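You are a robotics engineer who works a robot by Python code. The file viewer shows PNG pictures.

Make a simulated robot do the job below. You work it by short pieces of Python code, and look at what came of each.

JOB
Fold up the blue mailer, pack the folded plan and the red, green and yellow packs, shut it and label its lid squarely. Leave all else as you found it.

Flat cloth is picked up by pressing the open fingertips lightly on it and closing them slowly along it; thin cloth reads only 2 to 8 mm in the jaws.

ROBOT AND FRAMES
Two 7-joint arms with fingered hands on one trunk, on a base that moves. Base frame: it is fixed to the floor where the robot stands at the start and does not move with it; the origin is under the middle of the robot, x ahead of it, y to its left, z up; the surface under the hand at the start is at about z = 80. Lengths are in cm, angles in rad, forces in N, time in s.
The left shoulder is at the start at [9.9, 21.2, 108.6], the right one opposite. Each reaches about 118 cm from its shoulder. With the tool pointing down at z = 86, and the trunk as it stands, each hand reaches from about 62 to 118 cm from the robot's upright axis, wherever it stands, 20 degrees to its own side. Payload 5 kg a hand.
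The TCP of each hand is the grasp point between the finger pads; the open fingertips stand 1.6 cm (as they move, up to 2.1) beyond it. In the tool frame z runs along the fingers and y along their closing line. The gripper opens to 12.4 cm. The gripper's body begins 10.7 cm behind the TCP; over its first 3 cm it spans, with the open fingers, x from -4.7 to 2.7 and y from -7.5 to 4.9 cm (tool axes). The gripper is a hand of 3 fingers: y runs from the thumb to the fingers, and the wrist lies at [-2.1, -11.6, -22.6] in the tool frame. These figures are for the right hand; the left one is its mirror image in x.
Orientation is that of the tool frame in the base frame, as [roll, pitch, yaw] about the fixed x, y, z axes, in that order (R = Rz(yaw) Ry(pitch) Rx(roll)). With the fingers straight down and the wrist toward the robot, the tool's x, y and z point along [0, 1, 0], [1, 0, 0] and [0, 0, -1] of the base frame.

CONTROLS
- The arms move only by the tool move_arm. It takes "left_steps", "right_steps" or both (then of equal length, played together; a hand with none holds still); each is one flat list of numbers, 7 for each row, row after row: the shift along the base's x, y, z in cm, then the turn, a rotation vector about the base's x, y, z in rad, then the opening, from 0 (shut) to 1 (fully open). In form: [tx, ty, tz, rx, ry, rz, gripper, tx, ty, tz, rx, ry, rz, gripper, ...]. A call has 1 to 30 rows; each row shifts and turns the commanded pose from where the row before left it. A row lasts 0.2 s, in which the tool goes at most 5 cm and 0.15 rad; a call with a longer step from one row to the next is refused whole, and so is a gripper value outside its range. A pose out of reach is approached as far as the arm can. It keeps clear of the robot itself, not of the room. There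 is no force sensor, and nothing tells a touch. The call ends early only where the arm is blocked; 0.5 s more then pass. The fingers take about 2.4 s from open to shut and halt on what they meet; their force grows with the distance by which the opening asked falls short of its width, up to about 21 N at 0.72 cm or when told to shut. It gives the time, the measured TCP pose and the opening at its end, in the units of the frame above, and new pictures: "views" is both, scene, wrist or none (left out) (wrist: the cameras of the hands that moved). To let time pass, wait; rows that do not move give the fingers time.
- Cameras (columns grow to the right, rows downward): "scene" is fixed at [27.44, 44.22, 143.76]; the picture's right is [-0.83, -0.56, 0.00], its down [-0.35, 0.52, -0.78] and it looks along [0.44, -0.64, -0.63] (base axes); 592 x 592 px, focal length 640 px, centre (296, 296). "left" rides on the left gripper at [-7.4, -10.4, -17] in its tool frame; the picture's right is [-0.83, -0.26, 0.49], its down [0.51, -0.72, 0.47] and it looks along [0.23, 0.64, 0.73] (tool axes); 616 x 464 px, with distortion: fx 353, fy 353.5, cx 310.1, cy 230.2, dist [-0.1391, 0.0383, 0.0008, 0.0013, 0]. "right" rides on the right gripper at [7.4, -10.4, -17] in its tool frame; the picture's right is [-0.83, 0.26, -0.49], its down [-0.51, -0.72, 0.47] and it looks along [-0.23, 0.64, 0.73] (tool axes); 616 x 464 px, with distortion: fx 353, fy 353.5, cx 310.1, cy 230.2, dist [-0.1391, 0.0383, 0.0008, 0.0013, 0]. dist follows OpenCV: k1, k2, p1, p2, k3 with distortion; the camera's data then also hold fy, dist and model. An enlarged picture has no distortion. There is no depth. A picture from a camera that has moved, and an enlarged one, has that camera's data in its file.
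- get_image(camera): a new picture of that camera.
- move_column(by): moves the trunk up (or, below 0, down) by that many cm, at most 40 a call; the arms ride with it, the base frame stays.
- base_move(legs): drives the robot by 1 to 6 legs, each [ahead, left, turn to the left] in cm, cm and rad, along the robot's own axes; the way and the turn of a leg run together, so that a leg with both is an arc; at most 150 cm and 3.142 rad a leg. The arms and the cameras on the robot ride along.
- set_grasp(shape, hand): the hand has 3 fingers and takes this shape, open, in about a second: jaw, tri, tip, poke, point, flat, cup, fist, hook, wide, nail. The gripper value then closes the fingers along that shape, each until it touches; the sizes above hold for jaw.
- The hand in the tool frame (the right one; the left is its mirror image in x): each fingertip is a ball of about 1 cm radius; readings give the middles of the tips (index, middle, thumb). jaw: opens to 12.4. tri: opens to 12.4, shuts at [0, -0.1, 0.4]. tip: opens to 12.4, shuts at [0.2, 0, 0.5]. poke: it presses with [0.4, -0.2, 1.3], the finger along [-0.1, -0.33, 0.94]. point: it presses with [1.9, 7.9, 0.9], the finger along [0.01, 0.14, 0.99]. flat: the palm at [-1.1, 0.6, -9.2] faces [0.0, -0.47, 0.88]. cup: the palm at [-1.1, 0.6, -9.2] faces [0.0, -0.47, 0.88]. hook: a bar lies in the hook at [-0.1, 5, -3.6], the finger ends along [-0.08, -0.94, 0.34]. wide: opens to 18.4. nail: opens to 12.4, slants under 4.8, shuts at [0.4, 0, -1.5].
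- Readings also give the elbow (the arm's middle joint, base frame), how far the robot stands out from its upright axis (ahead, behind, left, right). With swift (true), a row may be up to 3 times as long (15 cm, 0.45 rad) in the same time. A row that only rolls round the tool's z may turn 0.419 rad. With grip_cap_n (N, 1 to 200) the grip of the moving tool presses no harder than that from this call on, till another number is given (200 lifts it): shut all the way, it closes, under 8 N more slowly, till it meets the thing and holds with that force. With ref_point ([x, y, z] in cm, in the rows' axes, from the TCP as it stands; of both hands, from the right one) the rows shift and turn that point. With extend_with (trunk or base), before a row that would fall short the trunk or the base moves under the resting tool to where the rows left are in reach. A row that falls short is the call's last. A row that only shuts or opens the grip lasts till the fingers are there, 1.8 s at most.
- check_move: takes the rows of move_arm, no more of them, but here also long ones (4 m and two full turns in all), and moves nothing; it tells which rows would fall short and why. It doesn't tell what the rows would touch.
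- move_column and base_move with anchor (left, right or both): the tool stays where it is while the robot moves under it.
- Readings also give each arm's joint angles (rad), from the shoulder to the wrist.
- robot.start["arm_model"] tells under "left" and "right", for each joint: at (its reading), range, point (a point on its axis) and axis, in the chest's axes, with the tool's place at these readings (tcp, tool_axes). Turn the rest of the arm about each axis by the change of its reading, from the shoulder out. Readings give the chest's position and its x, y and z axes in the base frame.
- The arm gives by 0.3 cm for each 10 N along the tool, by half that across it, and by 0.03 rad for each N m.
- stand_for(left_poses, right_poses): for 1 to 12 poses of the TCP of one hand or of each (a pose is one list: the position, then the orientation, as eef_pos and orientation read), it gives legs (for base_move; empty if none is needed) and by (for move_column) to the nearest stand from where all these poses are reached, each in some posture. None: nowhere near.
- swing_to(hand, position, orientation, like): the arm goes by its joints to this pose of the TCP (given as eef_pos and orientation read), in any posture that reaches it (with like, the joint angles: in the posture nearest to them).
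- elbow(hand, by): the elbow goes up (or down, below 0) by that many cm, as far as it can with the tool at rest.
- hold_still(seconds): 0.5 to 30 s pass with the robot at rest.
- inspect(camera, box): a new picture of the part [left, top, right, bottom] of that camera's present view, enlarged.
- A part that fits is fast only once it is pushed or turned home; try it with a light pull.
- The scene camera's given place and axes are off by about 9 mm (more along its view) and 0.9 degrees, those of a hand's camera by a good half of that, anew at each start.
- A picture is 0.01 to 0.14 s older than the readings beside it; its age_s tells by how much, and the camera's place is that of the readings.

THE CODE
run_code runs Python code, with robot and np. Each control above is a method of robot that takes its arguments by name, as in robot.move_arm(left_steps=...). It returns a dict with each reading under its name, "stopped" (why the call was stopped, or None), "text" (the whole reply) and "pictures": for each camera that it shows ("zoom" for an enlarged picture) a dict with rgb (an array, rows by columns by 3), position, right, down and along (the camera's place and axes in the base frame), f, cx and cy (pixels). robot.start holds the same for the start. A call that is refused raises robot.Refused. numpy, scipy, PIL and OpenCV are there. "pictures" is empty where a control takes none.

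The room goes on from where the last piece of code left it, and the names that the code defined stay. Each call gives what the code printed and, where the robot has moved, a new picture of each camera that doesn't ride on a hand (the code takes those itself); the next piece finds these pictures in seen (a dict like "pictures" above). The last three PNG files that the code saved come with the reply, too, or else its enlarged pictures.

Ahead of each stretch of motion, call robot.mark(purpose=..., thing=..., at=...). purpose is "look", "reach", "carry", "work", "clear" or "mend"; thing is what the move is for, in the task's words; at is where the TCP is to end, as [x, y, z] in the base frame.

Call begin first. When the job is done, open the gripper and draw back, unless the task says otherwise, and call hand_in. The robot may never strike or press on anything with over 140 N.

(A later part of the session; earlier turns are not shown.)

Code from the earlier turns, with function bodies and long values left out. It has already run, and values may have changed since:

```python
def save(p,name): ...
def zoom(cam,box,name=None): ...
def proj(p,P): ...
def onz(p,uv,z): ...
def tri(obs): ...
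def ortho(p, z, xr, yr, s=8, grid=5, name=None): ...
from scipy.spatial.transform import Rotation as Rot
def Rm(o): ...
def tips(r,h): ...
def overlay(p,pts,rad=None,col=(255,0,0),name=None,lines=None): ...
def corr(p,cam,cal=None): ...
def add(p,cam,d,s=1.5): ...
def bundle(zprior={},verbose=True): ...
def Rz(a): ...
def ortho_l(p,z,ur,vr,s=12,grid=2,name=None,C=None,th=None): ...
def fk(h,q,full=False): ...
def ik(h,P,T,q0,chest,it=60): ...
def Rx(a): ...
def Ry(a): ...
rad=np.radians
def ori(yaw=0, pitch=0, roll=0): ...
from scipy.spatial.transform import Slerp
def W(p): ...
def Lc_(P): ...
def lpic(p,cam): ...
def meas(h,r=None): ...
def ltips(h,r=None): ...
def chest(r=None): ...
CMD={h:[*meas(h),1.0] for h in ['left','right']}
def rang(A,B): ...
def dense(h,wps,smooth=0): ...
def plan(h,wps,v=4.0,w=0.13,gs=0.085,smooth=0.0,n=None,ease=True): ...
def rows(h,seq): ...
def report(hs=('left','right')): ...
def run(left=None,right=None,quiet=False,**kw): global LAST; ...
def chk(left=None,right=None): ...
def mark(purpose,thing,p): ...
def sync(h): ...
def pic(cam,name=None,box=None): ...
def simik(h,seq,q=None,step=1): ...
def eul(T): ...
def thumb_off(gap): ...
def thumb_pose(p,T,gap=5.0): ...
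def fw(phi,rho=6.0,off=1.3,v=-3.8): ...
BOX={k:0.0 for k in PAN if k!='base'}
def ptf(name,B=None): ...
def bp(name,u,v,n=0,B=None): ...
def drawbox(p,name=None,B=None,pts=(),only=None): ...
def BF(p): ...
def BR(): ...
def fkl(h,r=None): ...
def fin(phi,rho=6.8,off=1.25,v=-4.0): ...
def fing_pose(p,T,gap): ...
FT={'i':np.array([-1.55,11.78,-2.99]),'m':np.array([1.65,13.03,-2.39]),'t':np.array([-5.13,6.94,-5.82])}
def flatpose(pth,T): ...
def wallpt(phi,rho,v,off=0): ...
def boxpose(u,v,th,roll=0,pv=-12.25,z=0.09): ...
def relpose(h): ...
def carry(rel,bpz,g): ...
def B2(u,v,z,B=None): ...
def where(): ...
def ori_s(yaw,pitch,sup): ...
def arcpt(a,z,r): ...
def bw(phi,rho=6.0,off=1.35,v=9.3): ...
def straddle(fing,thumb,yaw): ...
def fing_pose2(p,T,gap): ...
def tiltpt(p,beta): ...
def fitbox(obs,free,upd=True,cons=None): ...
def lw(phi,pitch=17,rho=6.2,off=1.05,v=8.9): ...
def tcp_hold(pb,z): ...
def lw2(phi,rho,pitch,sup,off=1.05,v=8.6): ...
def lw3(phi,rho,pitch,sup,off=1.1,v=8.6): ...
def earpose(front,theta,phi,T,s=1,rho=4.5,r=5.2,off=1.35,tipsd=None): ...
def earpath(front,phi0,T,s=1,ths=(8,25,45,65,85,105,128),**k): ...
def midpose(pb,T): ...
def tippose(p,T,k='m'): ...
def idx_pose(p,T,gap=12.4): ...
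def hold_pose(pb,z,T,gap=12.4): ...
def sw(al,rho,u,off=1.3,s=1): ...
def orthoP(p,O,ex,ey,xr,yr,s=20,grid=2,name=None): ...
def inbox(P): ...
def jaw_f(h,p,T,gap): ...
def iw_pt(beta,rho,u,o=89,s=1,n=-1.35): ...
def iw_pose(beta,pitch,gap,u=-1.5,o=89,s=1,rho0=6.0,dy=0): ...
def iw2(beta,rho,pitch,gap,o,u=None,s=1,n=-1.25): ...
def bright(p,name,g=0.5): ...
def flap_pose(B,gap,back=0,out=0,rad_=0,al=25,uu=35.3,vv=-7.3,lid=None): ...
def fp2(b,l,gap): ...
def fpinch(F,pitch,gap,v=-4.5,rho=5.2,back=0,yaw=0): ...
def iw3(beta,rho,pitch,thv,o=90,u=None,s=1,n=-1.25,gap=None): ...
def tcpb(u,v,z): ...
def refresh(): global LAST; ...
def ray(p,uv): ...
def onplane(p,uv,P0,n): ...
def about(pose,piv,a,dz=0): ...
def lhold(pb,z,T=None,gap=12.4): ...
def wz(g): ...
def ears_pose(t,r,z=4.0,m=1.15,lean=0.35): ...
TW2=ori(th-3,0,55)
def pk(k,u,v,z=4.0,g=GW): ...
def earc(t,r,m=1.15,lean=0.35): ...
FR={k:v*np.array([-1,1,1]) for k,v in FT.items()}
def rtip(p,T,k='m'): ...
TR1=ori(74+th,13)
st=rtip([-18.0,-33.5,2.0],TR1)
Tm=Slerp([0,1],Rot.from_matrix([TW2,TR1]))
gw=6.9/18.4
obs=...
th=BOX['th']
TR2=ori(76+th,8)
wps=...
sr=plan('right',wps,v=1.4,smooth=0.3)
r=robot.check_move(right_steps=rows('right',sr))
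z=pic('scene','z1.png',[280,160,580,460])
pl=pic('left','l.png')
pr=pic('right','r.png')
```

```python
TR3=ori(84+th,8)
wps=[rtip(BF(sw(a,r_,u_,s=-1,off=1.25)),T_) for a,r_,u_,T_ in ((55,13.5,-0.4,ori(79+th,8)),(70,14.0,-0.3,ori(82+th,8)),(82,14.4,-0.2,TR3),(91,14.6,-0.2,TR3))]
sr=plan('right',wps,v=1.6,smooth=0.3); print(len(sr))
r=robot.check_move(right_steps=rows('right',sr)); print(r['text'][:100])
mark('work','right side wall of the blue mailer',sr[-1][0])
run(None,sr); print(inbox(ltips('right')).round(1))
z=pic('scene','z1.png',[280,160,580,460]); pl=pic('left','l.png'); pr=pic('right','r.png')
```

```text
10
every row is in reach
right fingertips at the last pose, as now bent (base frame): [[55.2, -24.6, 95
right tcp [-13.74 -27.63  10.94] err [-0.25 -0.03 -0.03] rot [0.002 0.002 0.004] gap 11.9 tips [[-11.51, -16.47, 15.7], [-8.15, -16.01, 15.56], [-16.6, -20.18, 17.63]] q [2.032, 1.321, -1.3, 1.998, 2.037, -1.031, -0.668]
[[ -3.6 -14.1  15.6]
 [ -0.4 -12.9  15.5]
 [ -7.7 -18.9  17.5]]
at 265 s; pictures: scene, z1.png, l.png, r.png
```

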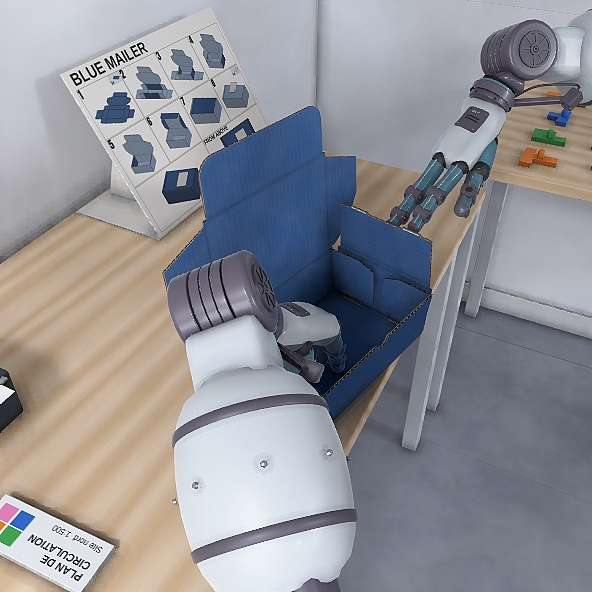

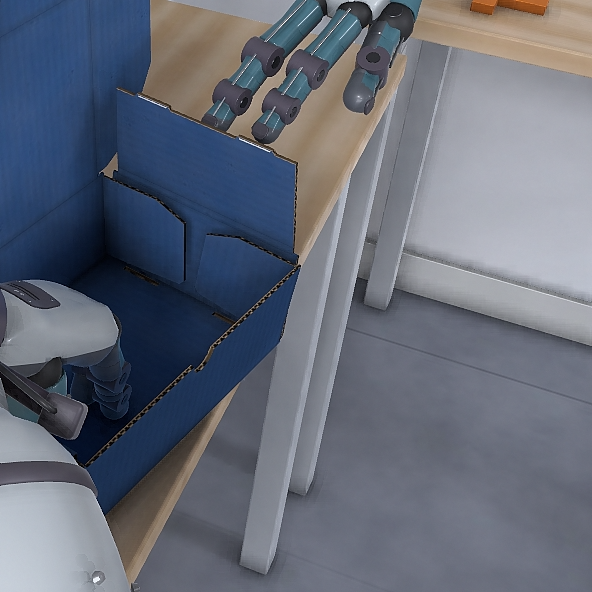

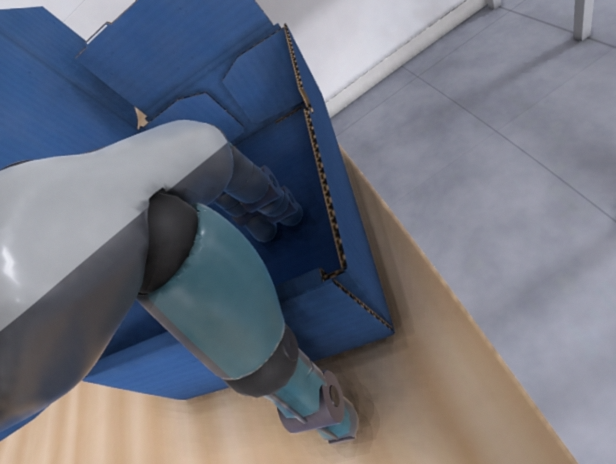

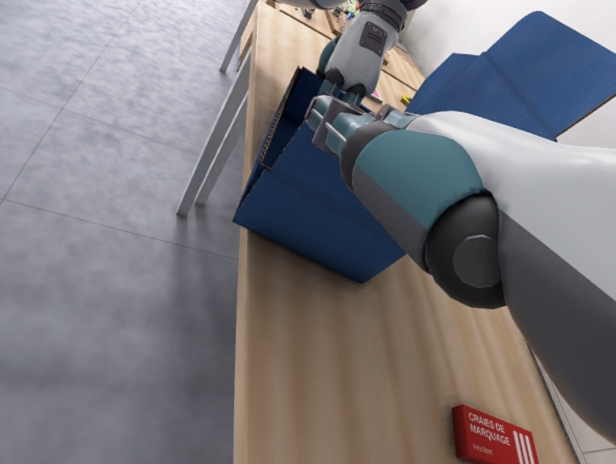

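```python
LAST=robot.set_grasp(shape='jaw',hand='right'); CMD['right'][2]=1.0; report()
print(inbox(ltips('right')).round(1))
z=pic('scene','z1.png',[280,160,580,460]); pl=pic('left','l.png'); pr=pic('right','r.png')
```

```text
left tcp [-5.94  5.97  1.71] err [ 0.   -0.49  0.61] rot [-0.037 -0.004 -0.   ] gap 11.71 tips [[-7.6, -0.98, 1.29], [-5.12, -1.36, 1.26], [-5.18, 13.17, 1.53]] q [1.592, 0.578, -0.777, 1.726, 1.55, -1.552, -0.744]
right tcp [-13.74 -27.61  10.91] err [-0.25 -0.01 -0.06] rot [0.002 0.002 0.005] gap 11.89 tips [[-12.37, -20.71, 11.44], [-9.82, -20.92, 11.62], [-16.74, -33.22, 9.52]] q [2.032, 1.321, -1.3, 1.998, 2.037, -1.031, -0.672]
[[ -3.5 -18.4  11.4]
 [ -0.9 -18.   11.5]
 [ -4.9 -31.6   9.4]]
at 270 s; pictures: scene, z1.png, l.png, r.png
```

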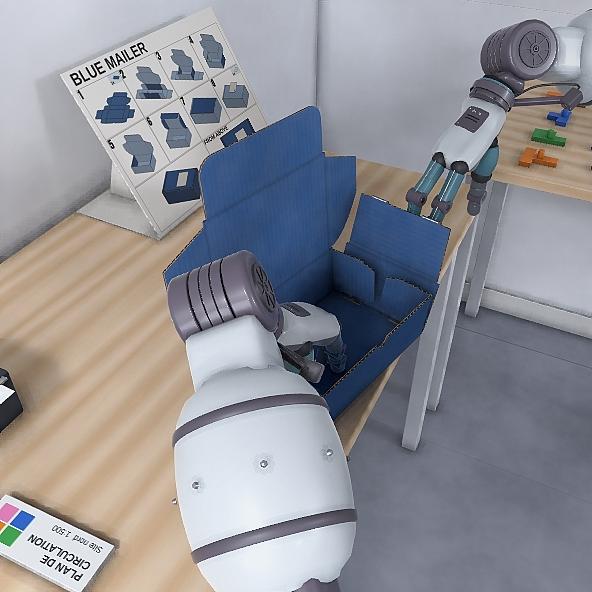

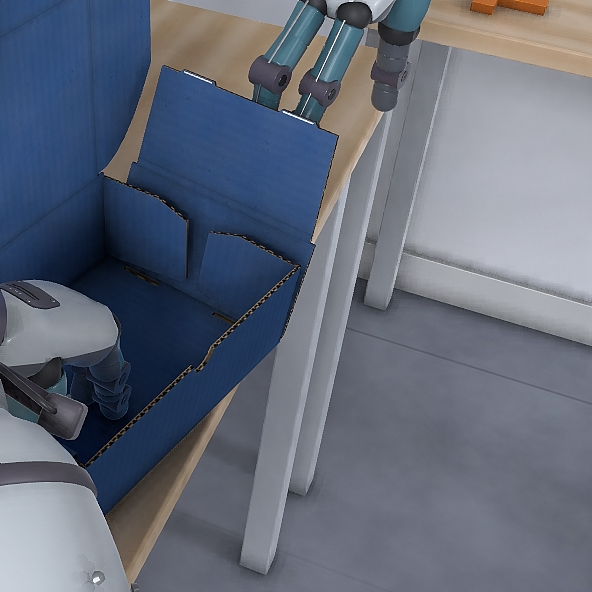

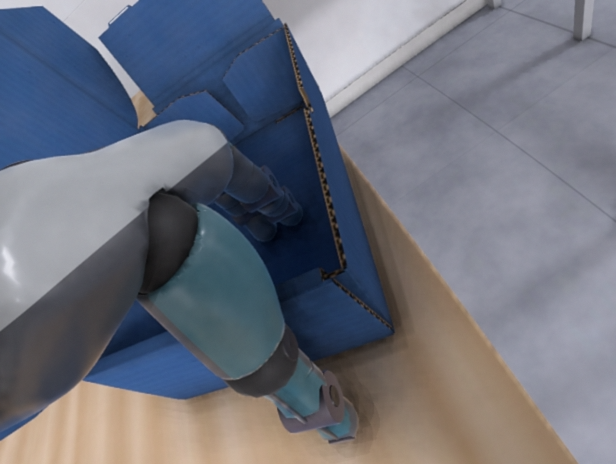

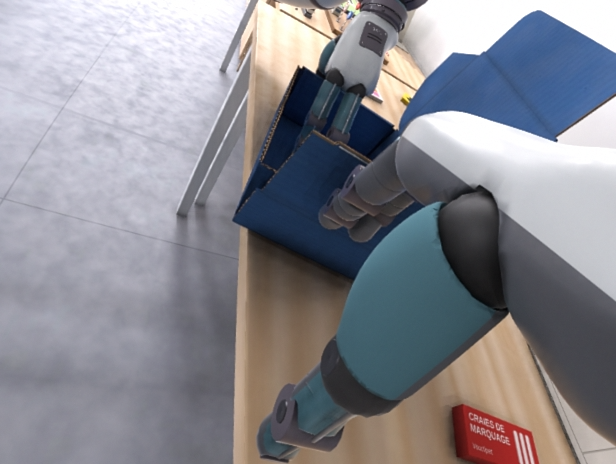

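```python
UR=-1.5
def rw(beta,pitch,gap=None,o=91,rho=None,thv=None):
    if rho is None: rho=6.25-1.1*rad(max(0,beta-8)-(32-pitch))
    return iw3(beta,rho,pitch,thv,o=o,u=UR,s=-1,gap=gap)
p0=ltips('right')[:2].mean(0)
wps=[jaw_f('right',p0+np.array([0.1,-0.3,0.2]),ori(87+th,22),10.5),rw(4,32,8.5,o=67),rw(6,32,8.5,o=80),rw(9,32,8.5),rw(28,32,8.5),rw(48,30,8.5),rw(64,28,8.5)]
sr=plan('right',wps,v=1.3,w=0.09,gs=0.07,smooth=0.4); print(len(sr))
r=robot.check_move(right_steps=rows('right',sr)); print(r['text'][:100])
mark('work','right inner wall of the blue mailer',sr[-1][0])
run(None,sr); print(inbox(ltips('right')).round(1))
z=pic('scene','z1.png',[260,180,500,420]); pl=pic('left','l.png'); pr=pic('right','r.png')
zl=pic('left',None,[120,0,340,165]); bright(zl,'z2.png',0.45)
```

```text
16
every row is in reach
right fingertips at the last pose, as now bent (base frame): [[56.8, -16.7, 92
right tcp [ -9.42 -15.09   9.56] err [-0.04 -0.    0.05] rot [ 0.001 -0.002  0.003] gap 8.35 tips [[-8.98, -10.21, 11.71], [-6.86, -10.68, 11.59], [-10.4, -19.49, 6.73]] q [1.894, 1.161, -1.297, 1.939, 2.297, -0.735, -0.965]
[[ -2.6  -7.4  11.6]
 [ -0.4  -7.4  11.5]
 [ -1.8 -16.8   6.6]]
at 279 s; pictures: scene, l.png, r.png, z2.png
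```

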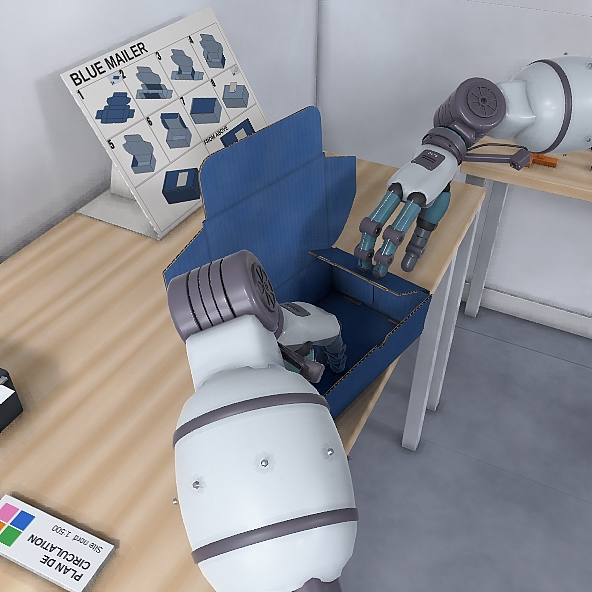

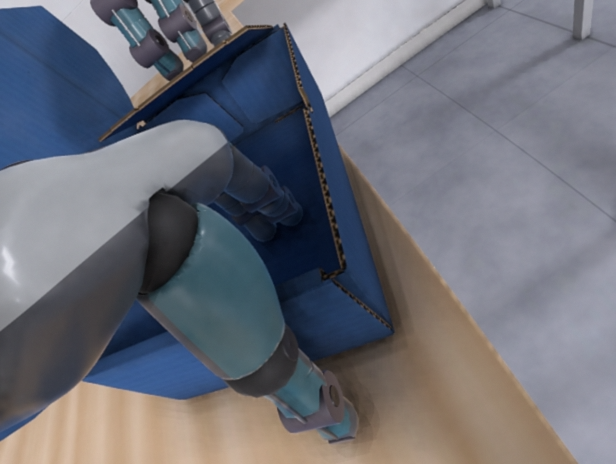

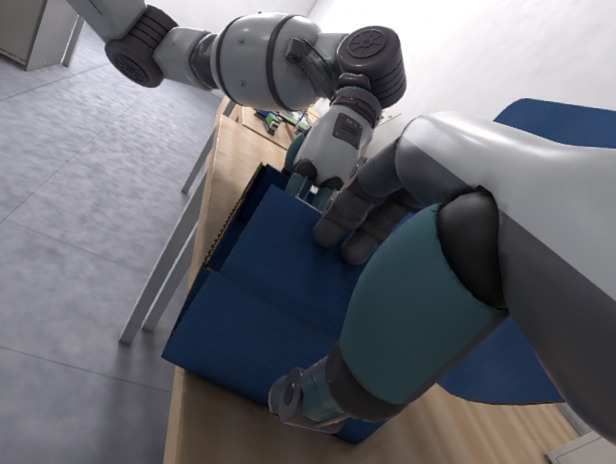

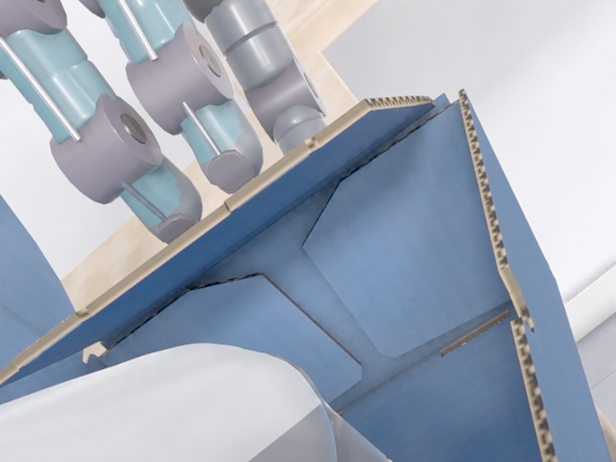

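```python
wps=[rw(b,p_,None,o=90.5,rho=r_,thv=t_) for b,r_,p_,t_ in ((80,5.0,25,15.9),(95,4.9,20,15.3),(110,5.0,15,14.6),(125,5.3,10,13.9),(140,5.8,5,13.6),(152,6.1,1,13.5))]
for w_ in wps:
    T=w_[1]; g=w_[2]*12.4
    print(inbox(w_[0]+T@np.array([-0.35,g/2+0.95,0.45])).round(1), inbox(w_[0]+T@thumb_off(g)).round(1),round(g,1))
sr=plan('right',wps,v=0.9,w=0.07,gs=0.045,smooth=0.3,ease=False); print(len(sr),[round(s_[2]*12.4,1) for s_ in sr])
mark('work','right inner wall of the blue mailer',sr[-1][0])
run(None,sr); print(inbox(ltips('right')).round(1))
z=pic('scene','z1.png',[260,180,500,420]); pr=pic('right','r.png')
zl=pic('left',None,[120,0,340,165]); bright(zl,'z2.png',0.45)
```

```text
[-1.5 -7.  10.1] [ -1.8 -15.9   6. ] 7.8
[-1.5 -6.7  8.8] [ -1.8 -15.3   5.7] 7.1
[-1.5 -6.6  7.3] [ -1.8 -14.6   5.3] 6.3
[-1.5 -6.6  5.8] [ -1.8 -13.9   4.6] 5.4
[-1.5 -7.   4.1] [ -1.8 -13.6   3.7] 4.6
[-1.5 -7.8  2.9] [ -1.8 -13.5   2.9] 3.7
9 [8.0, 7.5, 6.9, 6.4, 5.9, 5.3, 4.8, 4.3, 3.7]
right tcp [ -9.01 -13.52   3.65] err [-0.02 -0.07  0.21] rot [ 0.    -0.     0.001] gap 4.58 tips [[-9.02, -10.23, 3.26], [-6.76, -10.62, 3.3], [-9.8, -16.25, 3.33]] q [2.129, 0.986, -1.534, 1.925, 1.82, -0.96, -0.497]
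[[ -2.6  -7.4   3.2]
 [ -0.3  -7.3   3.2]
 [ -2.  -13.5   3.2]]
at 283 s; pictures: scene, z1.png, r.png, z2.png
```

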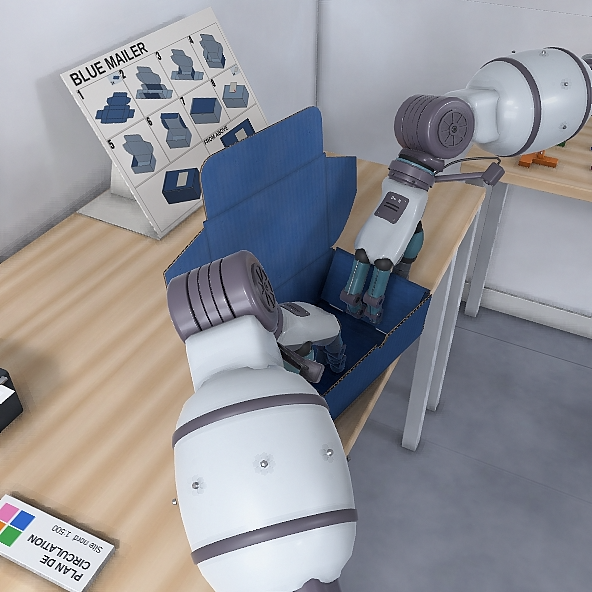

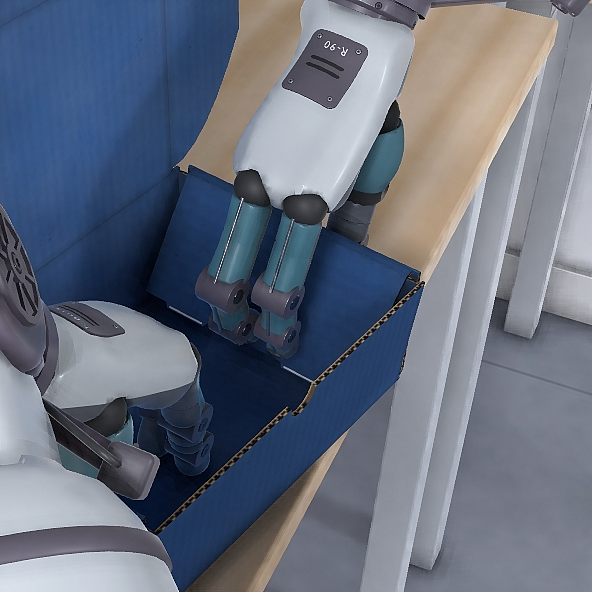

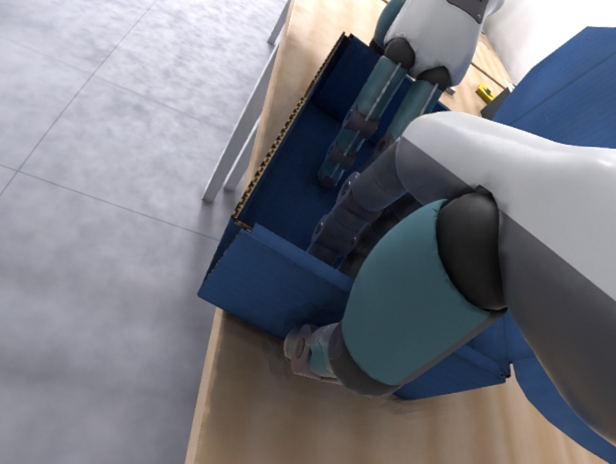

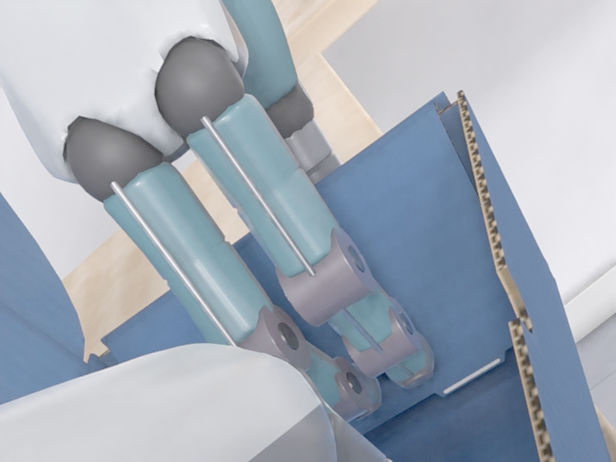

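```python
T=ori(90+th,0)
sr=[(tcpb(UR-0.35,-v_,z_),T,g_/12.4) for v_,z_,g_ in ((10.8,3.0,3.3),(11.05,2.6,2.8),(11.3,2.3,2.2),(11.55,2.1,1.6),(11.8,2.0,1.0),(12.0,1.95,0.5),(12.05,1.95,0.0))]
mark('work','right inner wall of the blue mailer',sr[-1][0])
run(None,sr+[sr[-1]]*6); print(LAST['right_fingertips'],inbox(ltips('right')).round(2))
z=pic('scene','z1.png',[320,240,440,360])
zl=pic('left',None,[200,60,320,150]); bright(zl,'z2.png',0.45)
```

```text
right tcp [ -9.3  -14.46   2.87] err [0.03 0.42 0.83] rot [ 0.012 -0.008 -0.   ] gap 2.83 tips [[-9.56, -12.06, 2.55], [-7.27, -12.49, 2.54], [-9.75, -15.9, 2.79]] q [2.122, 1.005, -1.545, 1.929, 1.82, -0.951, -0.518]
[[0.81, 2.27, 0.34], [-1.52, 2.38, 0.37], [0.11, -1.5, 0.06]] [[ -2.72  -9.36   2.46]
 [ -0.39  -9.25   2.45]
 [ -2.03 -13.14   2.7 ]]
at 288 s; pictures: scene, z1.png, z2.png
```

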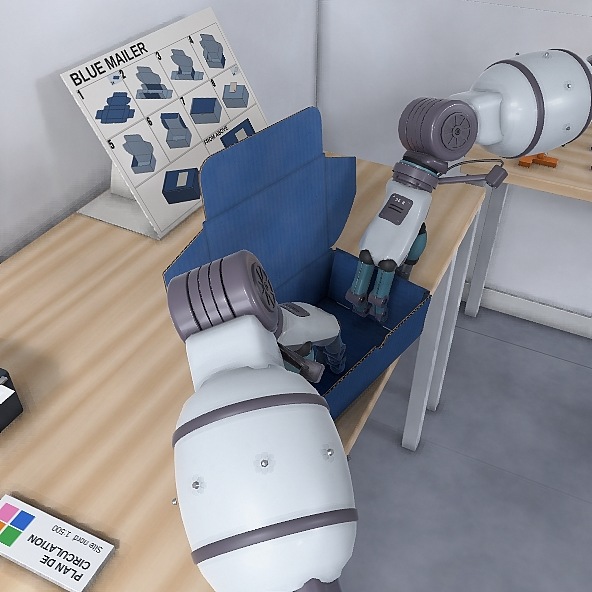

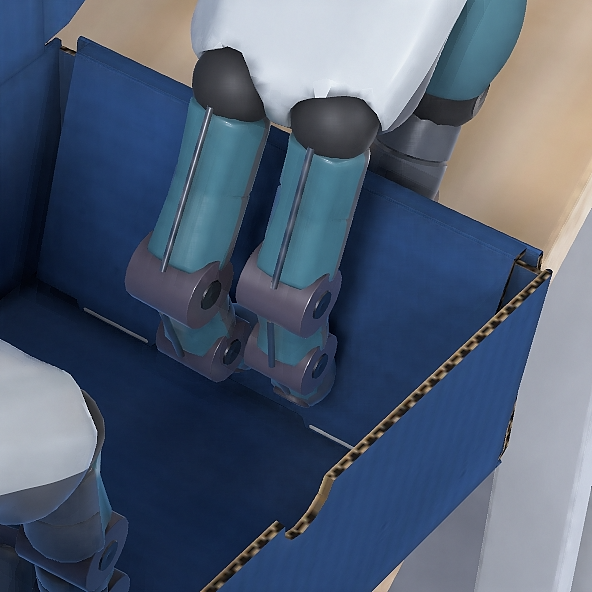

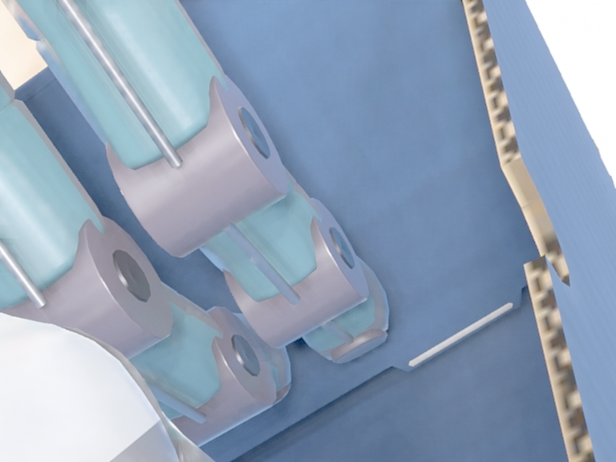

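```python
sr=[(tcpb(UR-0.35,-v_,z_),ori(90+th,p_),0.0) for v_,z_,p_ in ((11.9,2.35,1),(11.85,2.7,2),(11.9,2.95,3),(11.95,3.0,4))]
mark('work','right inner wall of the blue mailer',sr[-1][0])
run(None,sr+[sr[-1]]*5); print(LAST['right_fingertips'],inbox(ltips('right')).round(2))
z=pic('scene','z1.png',[320,240,440,360])
zl=pic('left',None,[200,60,320,150]); bright(zl,'z2.png',0.45)
```

```text
right tcp [ -9.51 -14.95   3.06] err [-0.21 -0.17 -0.03] rot [-0.002  0.005 -0.001] gap 1.15 tips [[-9.94, -13.37, 2.71], [-7.62, -13.82, 2.75], [-9.76, -15.9, 2.72]] q [2.094, 1.031, -1.52, 1.932, 1.866, -0.923, -0.562]
[[0.78, 1.41, 0.45], [-1.58, 1.51, 0.4], [0.02, -1.0, 0.27]] [[ -2.79 -10.72   2.62]
 [ -0.43 -10.63   2.66]
 [ -2.04 -13.14   2.63]]
at 292 s; pictures: scene, z1.png, z2.png
```

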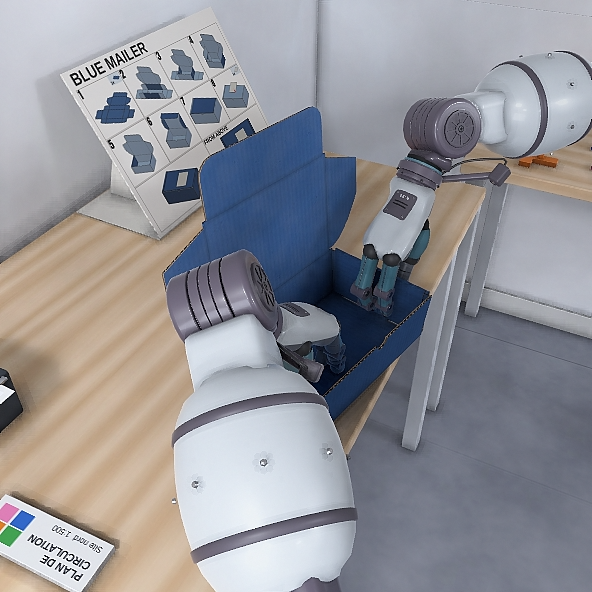

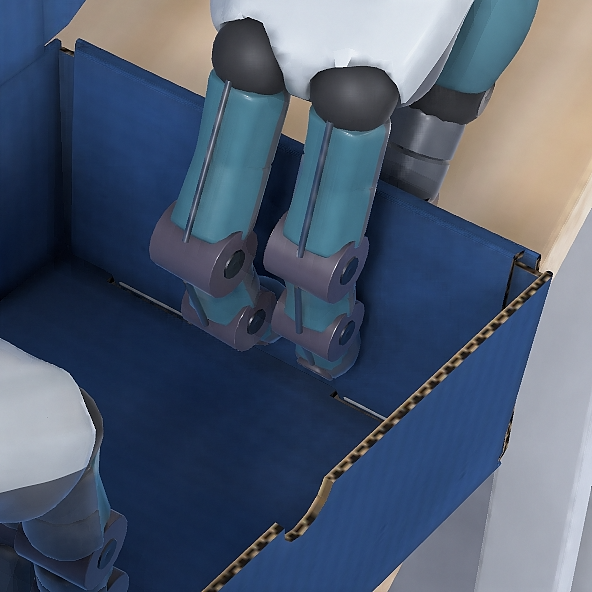

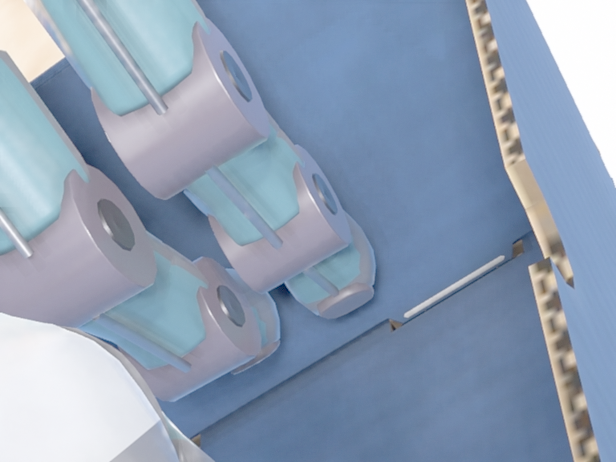

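```python
cc=CMD['right'][0]+CMD['right'][1][:,2]*0.3
sr=[]
for p_,dz in ((0,0.2),(-4,0.35),(-8,0.5),(-12,0.6),(-16,0.7)):
    T=ori(90+th,p_); sr.append((cc-np.array([0,0,dz])-T[:,2]*0.3,T,0.0))
mark('work','right inner wall of the blue mailer',sr[-1][0])
run(None,sr); print(LAST['right_fingertips'],inbox(ltips('right')).round(2))
z=pic('scene','z1.png',[320,240,440,360])
zl=pic('left',None,[200,60,320,150]); bright(zl,'z2.png',0.45)
```

```text
right tcp [ -9.45 -14.6    3.1 ] err [-0.18  0.08  0.72] rot [ 0.01  -0.004 -0.001] gap 1.11 tips [[-9.94, -13.27, 2.38], [-7.69, -13.74, 2.53], [-9.68, -15.73, 3.09]] q [2.241, 0.88, -1.634, 1.897, 1.707, -1.175, -0.349]
[[0.78, 1.33, 0.38], [-1.52, 1.36, 0.22], [-0.04, -1.11, 0.31]] [[ -2.82 -10.63   2.29]
 [ -0.52 -10.56   2.44]
 [ -2.   -12.96   3.  ]]
at 295 s; pictures: scene, z1.png, z2.png
```

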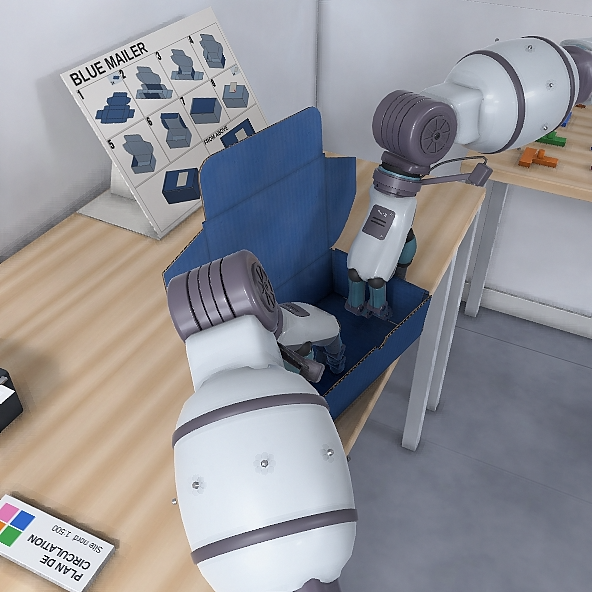

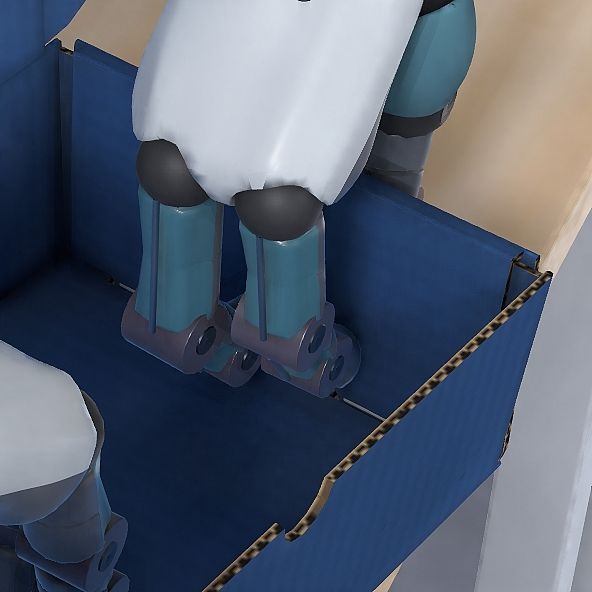

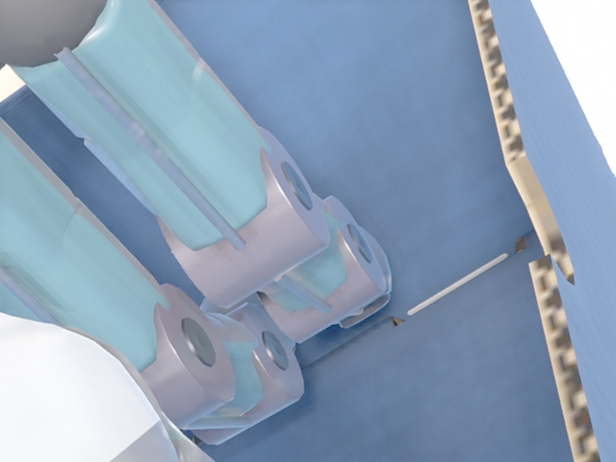

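```python
sr=[(tcpb(UR-0.35,-v_,z_),ori(90+th,p_),g_/12.4) for p_,v_,z_,g_ in ((-16,11.85,2.8,1.9),(-15,11.8,3.1,2.6),(-13,11.7,3.4,3.3),(-11,11.6,3.7,4.0))]
mark('work','right inner wall of the blue mailer',sr[-1][0])
run(None,sr); print(inbox(ltips('right')).round(2))
z=pic('scene','z1.png',[320,240,440,360])
zl=pic('left',None,[200,60,320,150]); bright(zl,'z2.png',0.45)
```

```text
right tcp [ -9.15 -14.43   3.94] err [0.07 0.01 0.15] rot [-0.003 -0.002 -0.001] gap 3.75 tips [[-9.22, -11.47, 2.89], [-7.1, -12.08, 2.94], [-9.88, -17.39, 4.18]] q [2.22, 0.915, -1.599, 1.909, 1.738, -1.129, -0.382]
[[ -2.53  -8.71   2.8 ]
 [ -0.33  -8.82   2.85]
 [ -1.81 -14.62   4.09]]
at 298 s; pictures: scene, z1.png, z2.png
```

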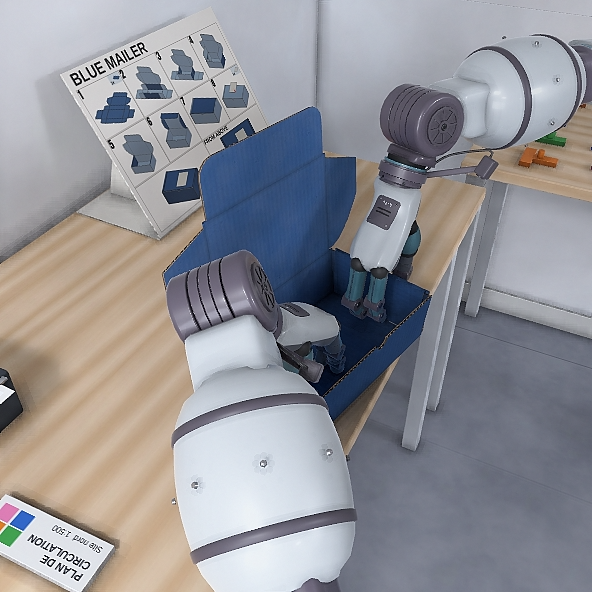

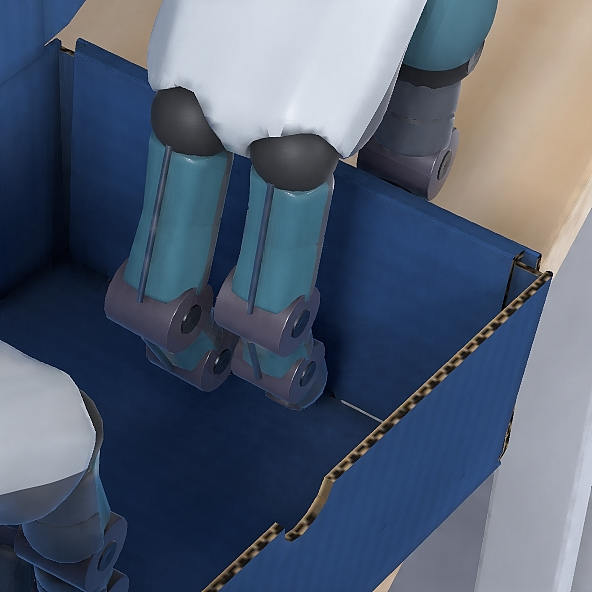

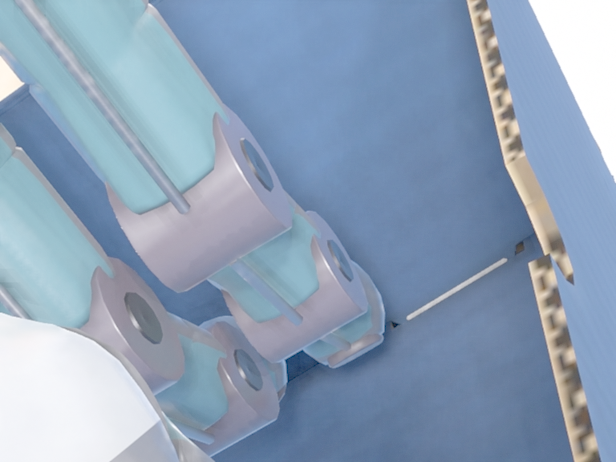

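```python
TP=ori(90+th,12)
wps=[jaw_f('right',BF([-1.3,-8.8,6]),ori(90+th,-4),4.6),jaw_f('right',BF([-0.8,-9.2,10.2]),ori(90+th,6),5),jaw_f('right',BF([0,-11.5,10.6]),TP,5),jaw_f('right',BF([0,-11.55,9.5]),TP,5)]
sr=plan('right',wps,v=2.0,w=0.1,smooth=0.5)
sr+=[jaw_f('right',BF([0,-v_,z_]),TP,5) for v_,z_ in ((11.55,9.05),(11.55,8.6),(11.6,8.2),(11.7,7.8),(11.8,7.45))]
mark('work','right inner wall of the blue mailer',sr[-1][0])
run(None,sr); print(inbox(ltips('right')).round(2))
z=pic('scene','z1.png',[320,240,440,360])
zl=pic('left',None,[200,60,320,150]); bright(zl,'z2.png',0.45)
```

```text
right tcp [ -8.81 -18.33   8.75] err [-0.2   0.03  1.48] rot [ 0.025 -0.02  -0.001] gap 5.15 tips [[-8.85, -14.67, 9.02], [-6.53, -15.16, 9.19], [-9.56, -21.7, 7.53]] q [2.065, 1.133, -1.424, 1.906, 2.082, -0.894, -0.768]
[[ -1.43 -11.73   8.93]
 [  0.94 -11.68   9.1 ]
 [ -0.51 -18.73   7.44]]
at 303 s; pictures: scene, z1.png, z2.png
```

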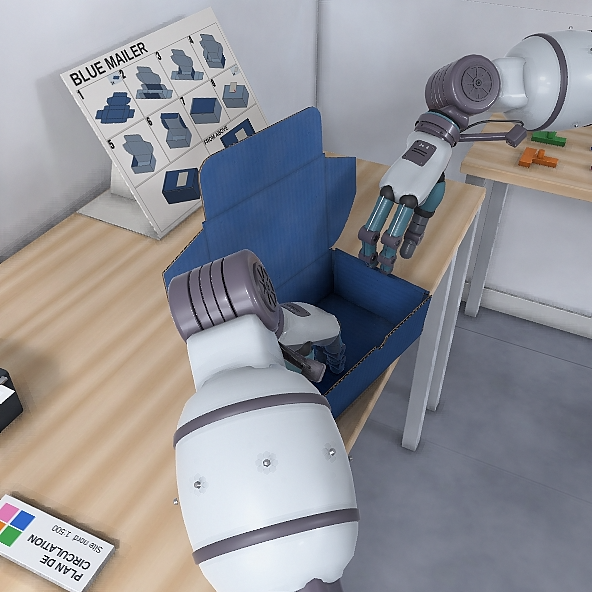

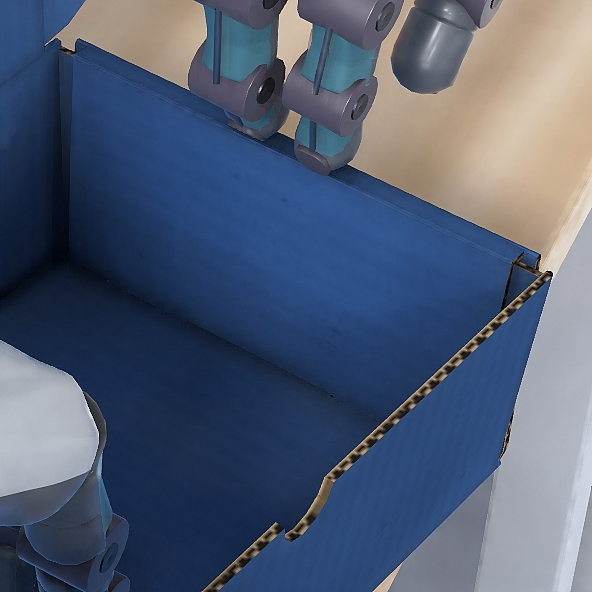

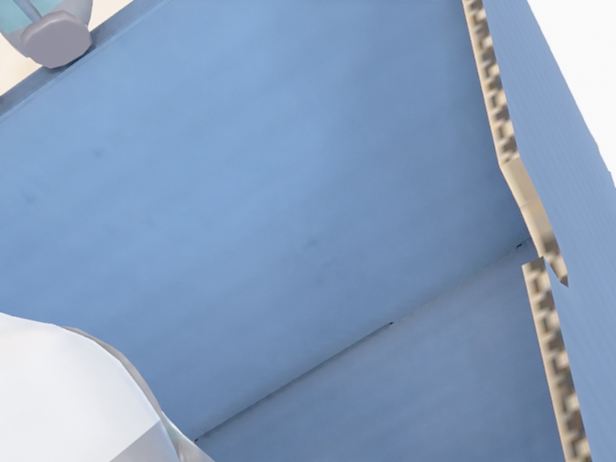

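```python
BOX.update(oR=90,sR=90,iR=90,eFR=90,eBR=90)
c=np.array([BOX['u'],BOX['v'],0.]); tgt=np.array([-0.5,-2.5,0.])
l0=(CMD['left'][0]+np.array([0,-0.1,0.3]),CMD['left'][1],CMD['left'][2]); r0=(CMD['right'][0]+np.array([-0.1,0.1,1.15]),CMD['right'][1],CMD['right'][2])
def mv(pose,f):
    R=Rz(rad(-th*f)); return (c+(tgt-c)*f+R@(pose[0]-c),R@pose[1],pose[2])
fs=[0,0,0.04,0.12,0.24,0.38,0.52,0.66,0.79,0.9,0.97,1.0]
sl=[mv(l0,f) for f in fs]; sr=[mv(r0,f) for f in fs]
r=robot.check_move(left_steps=rows('left',sl),right_steps=rows('right',sr)); print(r['text'][:60])
mark('carry','blue mailer',sr[-1][0])
run(sl,sr)
z=pic('scene','z1.png',[160,140,460,440]); pl=pic('left','l.png'); pr=pic('right','r.png')
```

```text
every row is in reach
left fingertips at the last pose, as n
left tcp [-4.13  6.57  1.96] err [-0.18 -0.34  0.56] rot [-0.019 -0.    -0.003] gap 11.7 tips [[-4.17, -0.58, 1.43], [-1.6, -0.38, 1.28], [-5.02, 13.75, 1.9]] q [1.587, 0.592, -0.771, 1.742, 1.445, -1.491, -0.546]
right tcp [ -0.93 -17.65   8.45] err [0.04 0.04 0.03] rot [ 0.004 -0.002 -0.   ] gap 4.94 tips [[-1.81, -14.09, 8.64], [0.67, -14.24, 8.67], [-0.89, -21.13, 7.31]] q [2.066, 0.922, -1.381, 1.571, 2.211, -1.162, -1.059]
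at 310 s; pictures: scene, z1.png, l.png, r.png
```

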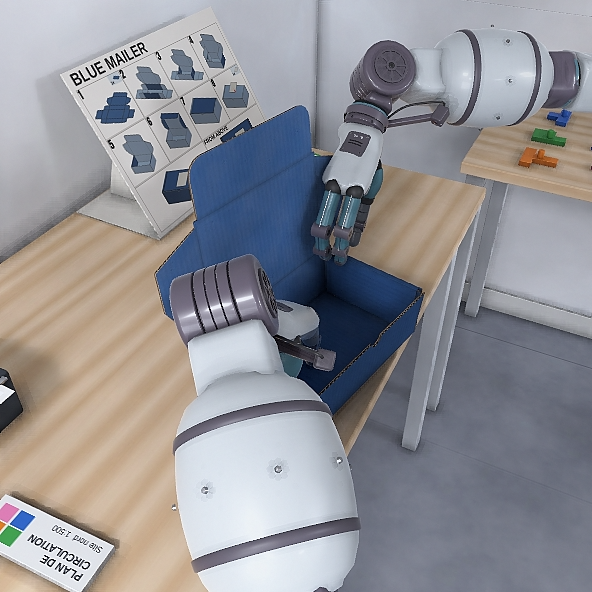

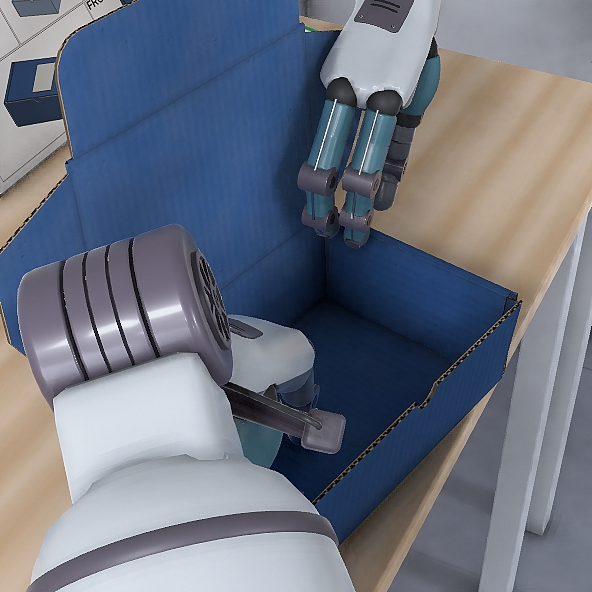

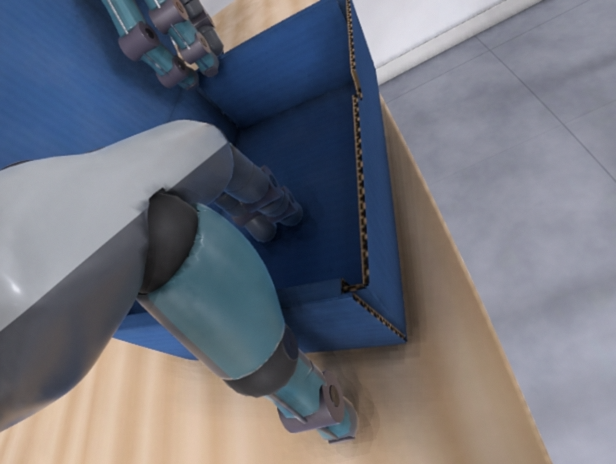

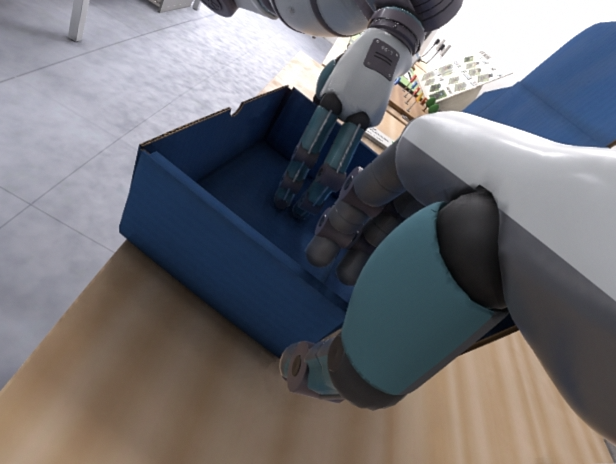

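```python
BOX.update(u=-2.8,v=-3,th=-12)
obs=[(z,'F',-15.73,-12.1,-0.15,(520,303)),(z,'base',-8.1,-12.25,-0.3,(502,376)),(z,'base',7.9,-11.4,0,(326,297)),(z,'lid',31.4,11.25,0,(67,164)),
(pl,'oL',-8.08,12.25,-0.3,(407,341)),(pl,'F',-15.73,12.1,-0.15,(365,286)),(pl,'base',7.9,-11.4,0,(240,130)),
(pr,'oR',-8.08,-12.25,-0.3,(120,231)),(pr,'F',-15.73,-12.1,-0.15,(139,147)),(pr,'F',-15.73,12.1,-0.15,(290,87))]
fitbox(obs,['u','v','th','F','B'])
print(inbox(ltips('left')).round(1), inbox(ltips('right')).round(1)); drawbox(pr,'r.png',pts=ltips('right'))
```

```text
{'u': -3.86, 'v': -3.25, 'th': -12.23, 'F': 85.93, 'B': 82.37} res [[1, -2], [1, 4], [-2, -1], [1, -4], [1, 1], [0, 3], [-2, 1], [-4, 2], [0, 2], [-1, 1]]
[[-0.9  2.5  1.3]
 [ 1.6  3.3  1.2]
 [-4.7 16.4  1.8]] [[  4.3 -10.2   8.6]
 [  6.8  -9.8   8.6]
 [  6.7 -16.8   7.2]]
at 310 s; pictures: r.png
```

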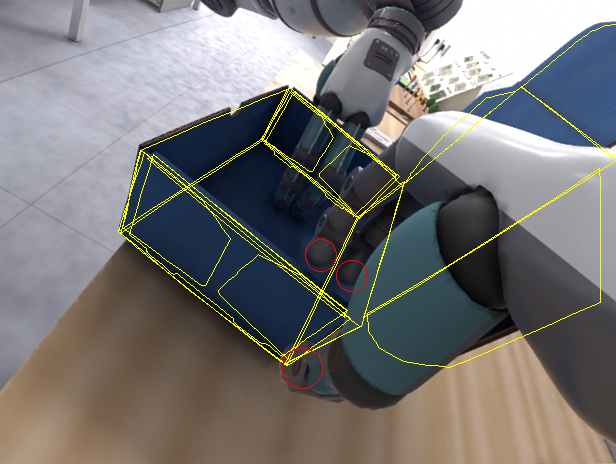

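```python
th=BOX['th']; T=ori(90+th,2)
wps=[(BF([2.5,-12.4,9.0]),ori(90+th+5,8),0.42),(BF([0,-11.9,7.5]),T,0.4),(BF([-0.3,-11.85,5.2]),T,0.3)]
sr=plan('right',wps,v=2.0,w=0.1,smooth=0.4)
l0=(CMD['left'][0]+np.array([0,-0.15,0.15]),CMD['left'][1],CMD['left'][2])
mark('reach','blue mailer',sr[-1][0])
run([l0],sr,quiet=True)
run(None,[(CMD['right'][0],T,0.0)])
piv=ltips('left')[:2].mean(0); piv[2]=0
r0=tuple(CMD['right'])
sr=[about(r0,piv,-th*f,dz=0.1) for f in (0.06,0.18,0.36,0.56,0.75,0.9,1.0)]
mark('carry','blue mailer',sr[-1][0])
run(None,sr)
z=pic('scene','z1.png',[160,140,460,440]); pl=pic('left','l.png'); pr=pic('right','r.png')
```

```text
right tcp [ -6.76 -14.81   5.31] err [-0.09 -0.04  0.02] rot [-0.002 -0.002  0.   ] gap 0.5 tips [[-7.31, -13.59, 4.87], [-5.04, -14.01, 4.84], [-7.06, -16.16, 4.96]] q [2.166, 0.979, -1.543, 1.855, 1.908, -0.983, -0.592]
right tcp [ -3.56 -15.36   5.37] err [ 0.01 -0.08 -0.02] rot [ 0.001 -0.002 -0.   ] gap 0.38 tips [[-4.45, -14.33, 4.96], [-2.09, -14.36, 5.09], [-3.69, -16.7, 5.07]] q [2.128, 0.895, -1.485, 1.682, 2.039, -1.138, -0.895]
at 318 s; pictures: scene, z1.png, l.png, r.png
```

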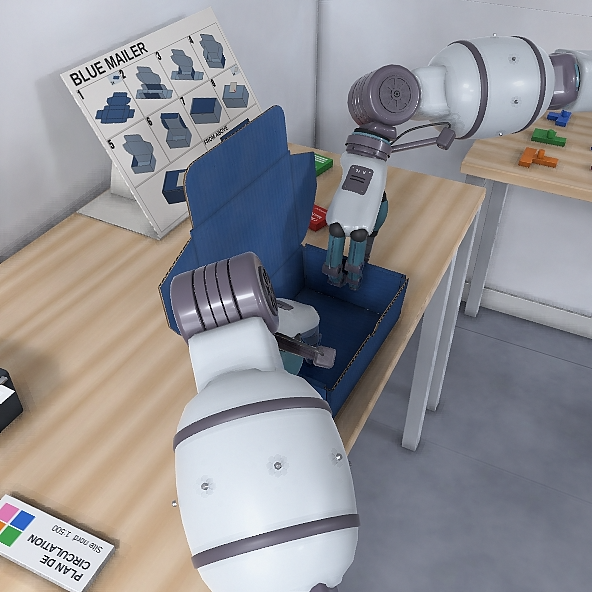

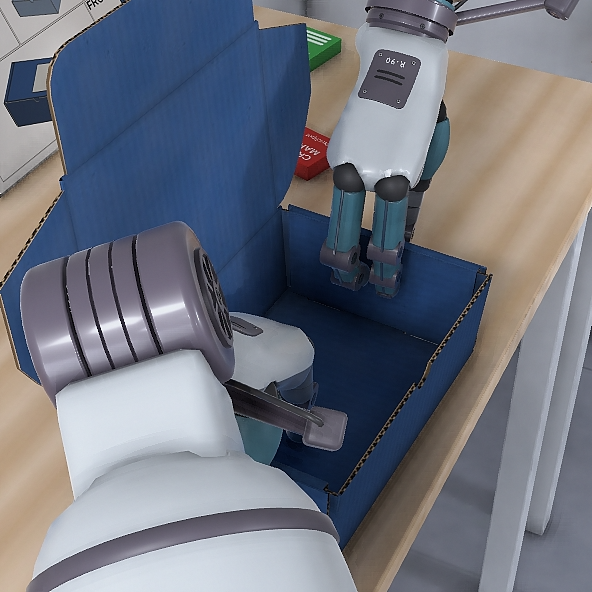

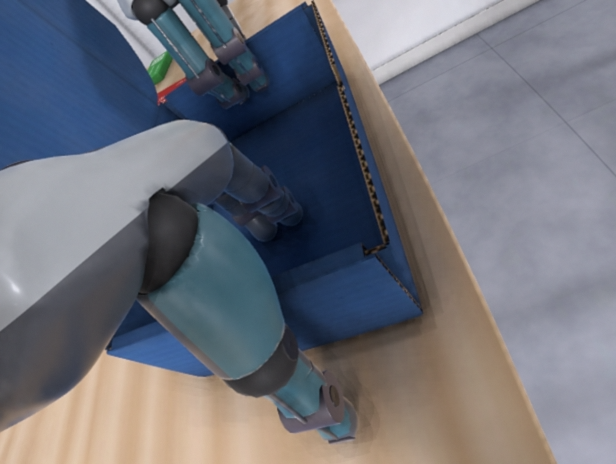

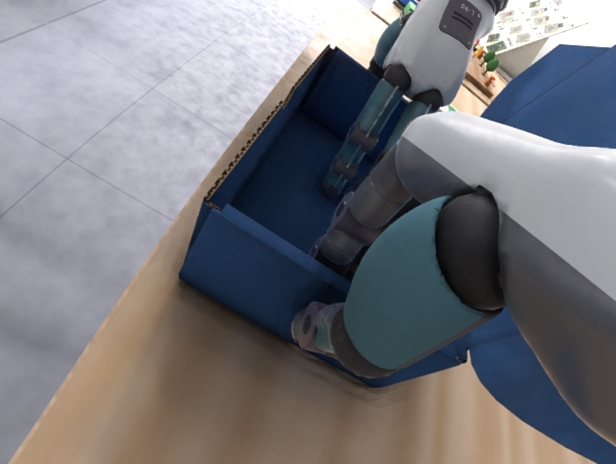

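```python
BOX.update(u=-3.2,v=-3.3,th=0)
obs=[(z,'F',-15.73,-12.1,-0.15,(490,276)),(z,'base',7.9,-11.4,0,(289,287)),(z,'lid',31.4,11.25,0,(61,179)),(z,'F',-15.73,12.1,-0.15,(339,493)),(z,'B',15.9,-12.1,-0.15,(281,207)),
(pl,'oL',-8.08,12.25,-0.3,(422,316)),(pl,'F',-15.73,12.1,-0.15,(387,243)),(pl,'B',15.9,12.1,-0.15,(107,351)),(pl,'F',-15.73,-12.1,-0.15,(313,3)),
(pr,'oR',-8.08,-12.25,-0.3,(179,277)),(pr,'F',-15.73,-12.1,-0.15,(206,199)),(pr,'F',-15.73,12.1,-0.15,(329,46)),(pr,'oR',8.08,-12.25,-0.3,(373,387)),(pr,'B',15.9,-12.1,-0.15,(465,361))]
fitbox(obs,['u','v','th','F','B','lid'])
zs=pic('scene',None,[295,270,395,330]); bright(zs,'z1.png',0.45)
zr=pic('right',None,[280,80,380,155]); bright(zr,'z2.png',0.4)
zl=pic('left',None,[220,60,350,160]); bright(zl,'z3.png',0.4)
```

```text
{'u': -2.82, 'v': -3.4, 'th': -2.37, 'F': 85.9, 'B': 87.41, 'lid': -4.96} res [[0, -1], [-6, 4], [0, 1], [-1, 3], [2, -1], [4, 1], [2, 9], [-2, 1], [0, -1], [-4, 3], [-1, 8], [1, 1], [1, 5], [-2, 5]]
at 322 s; pictures: z1.png, z2.png, z3.png
```

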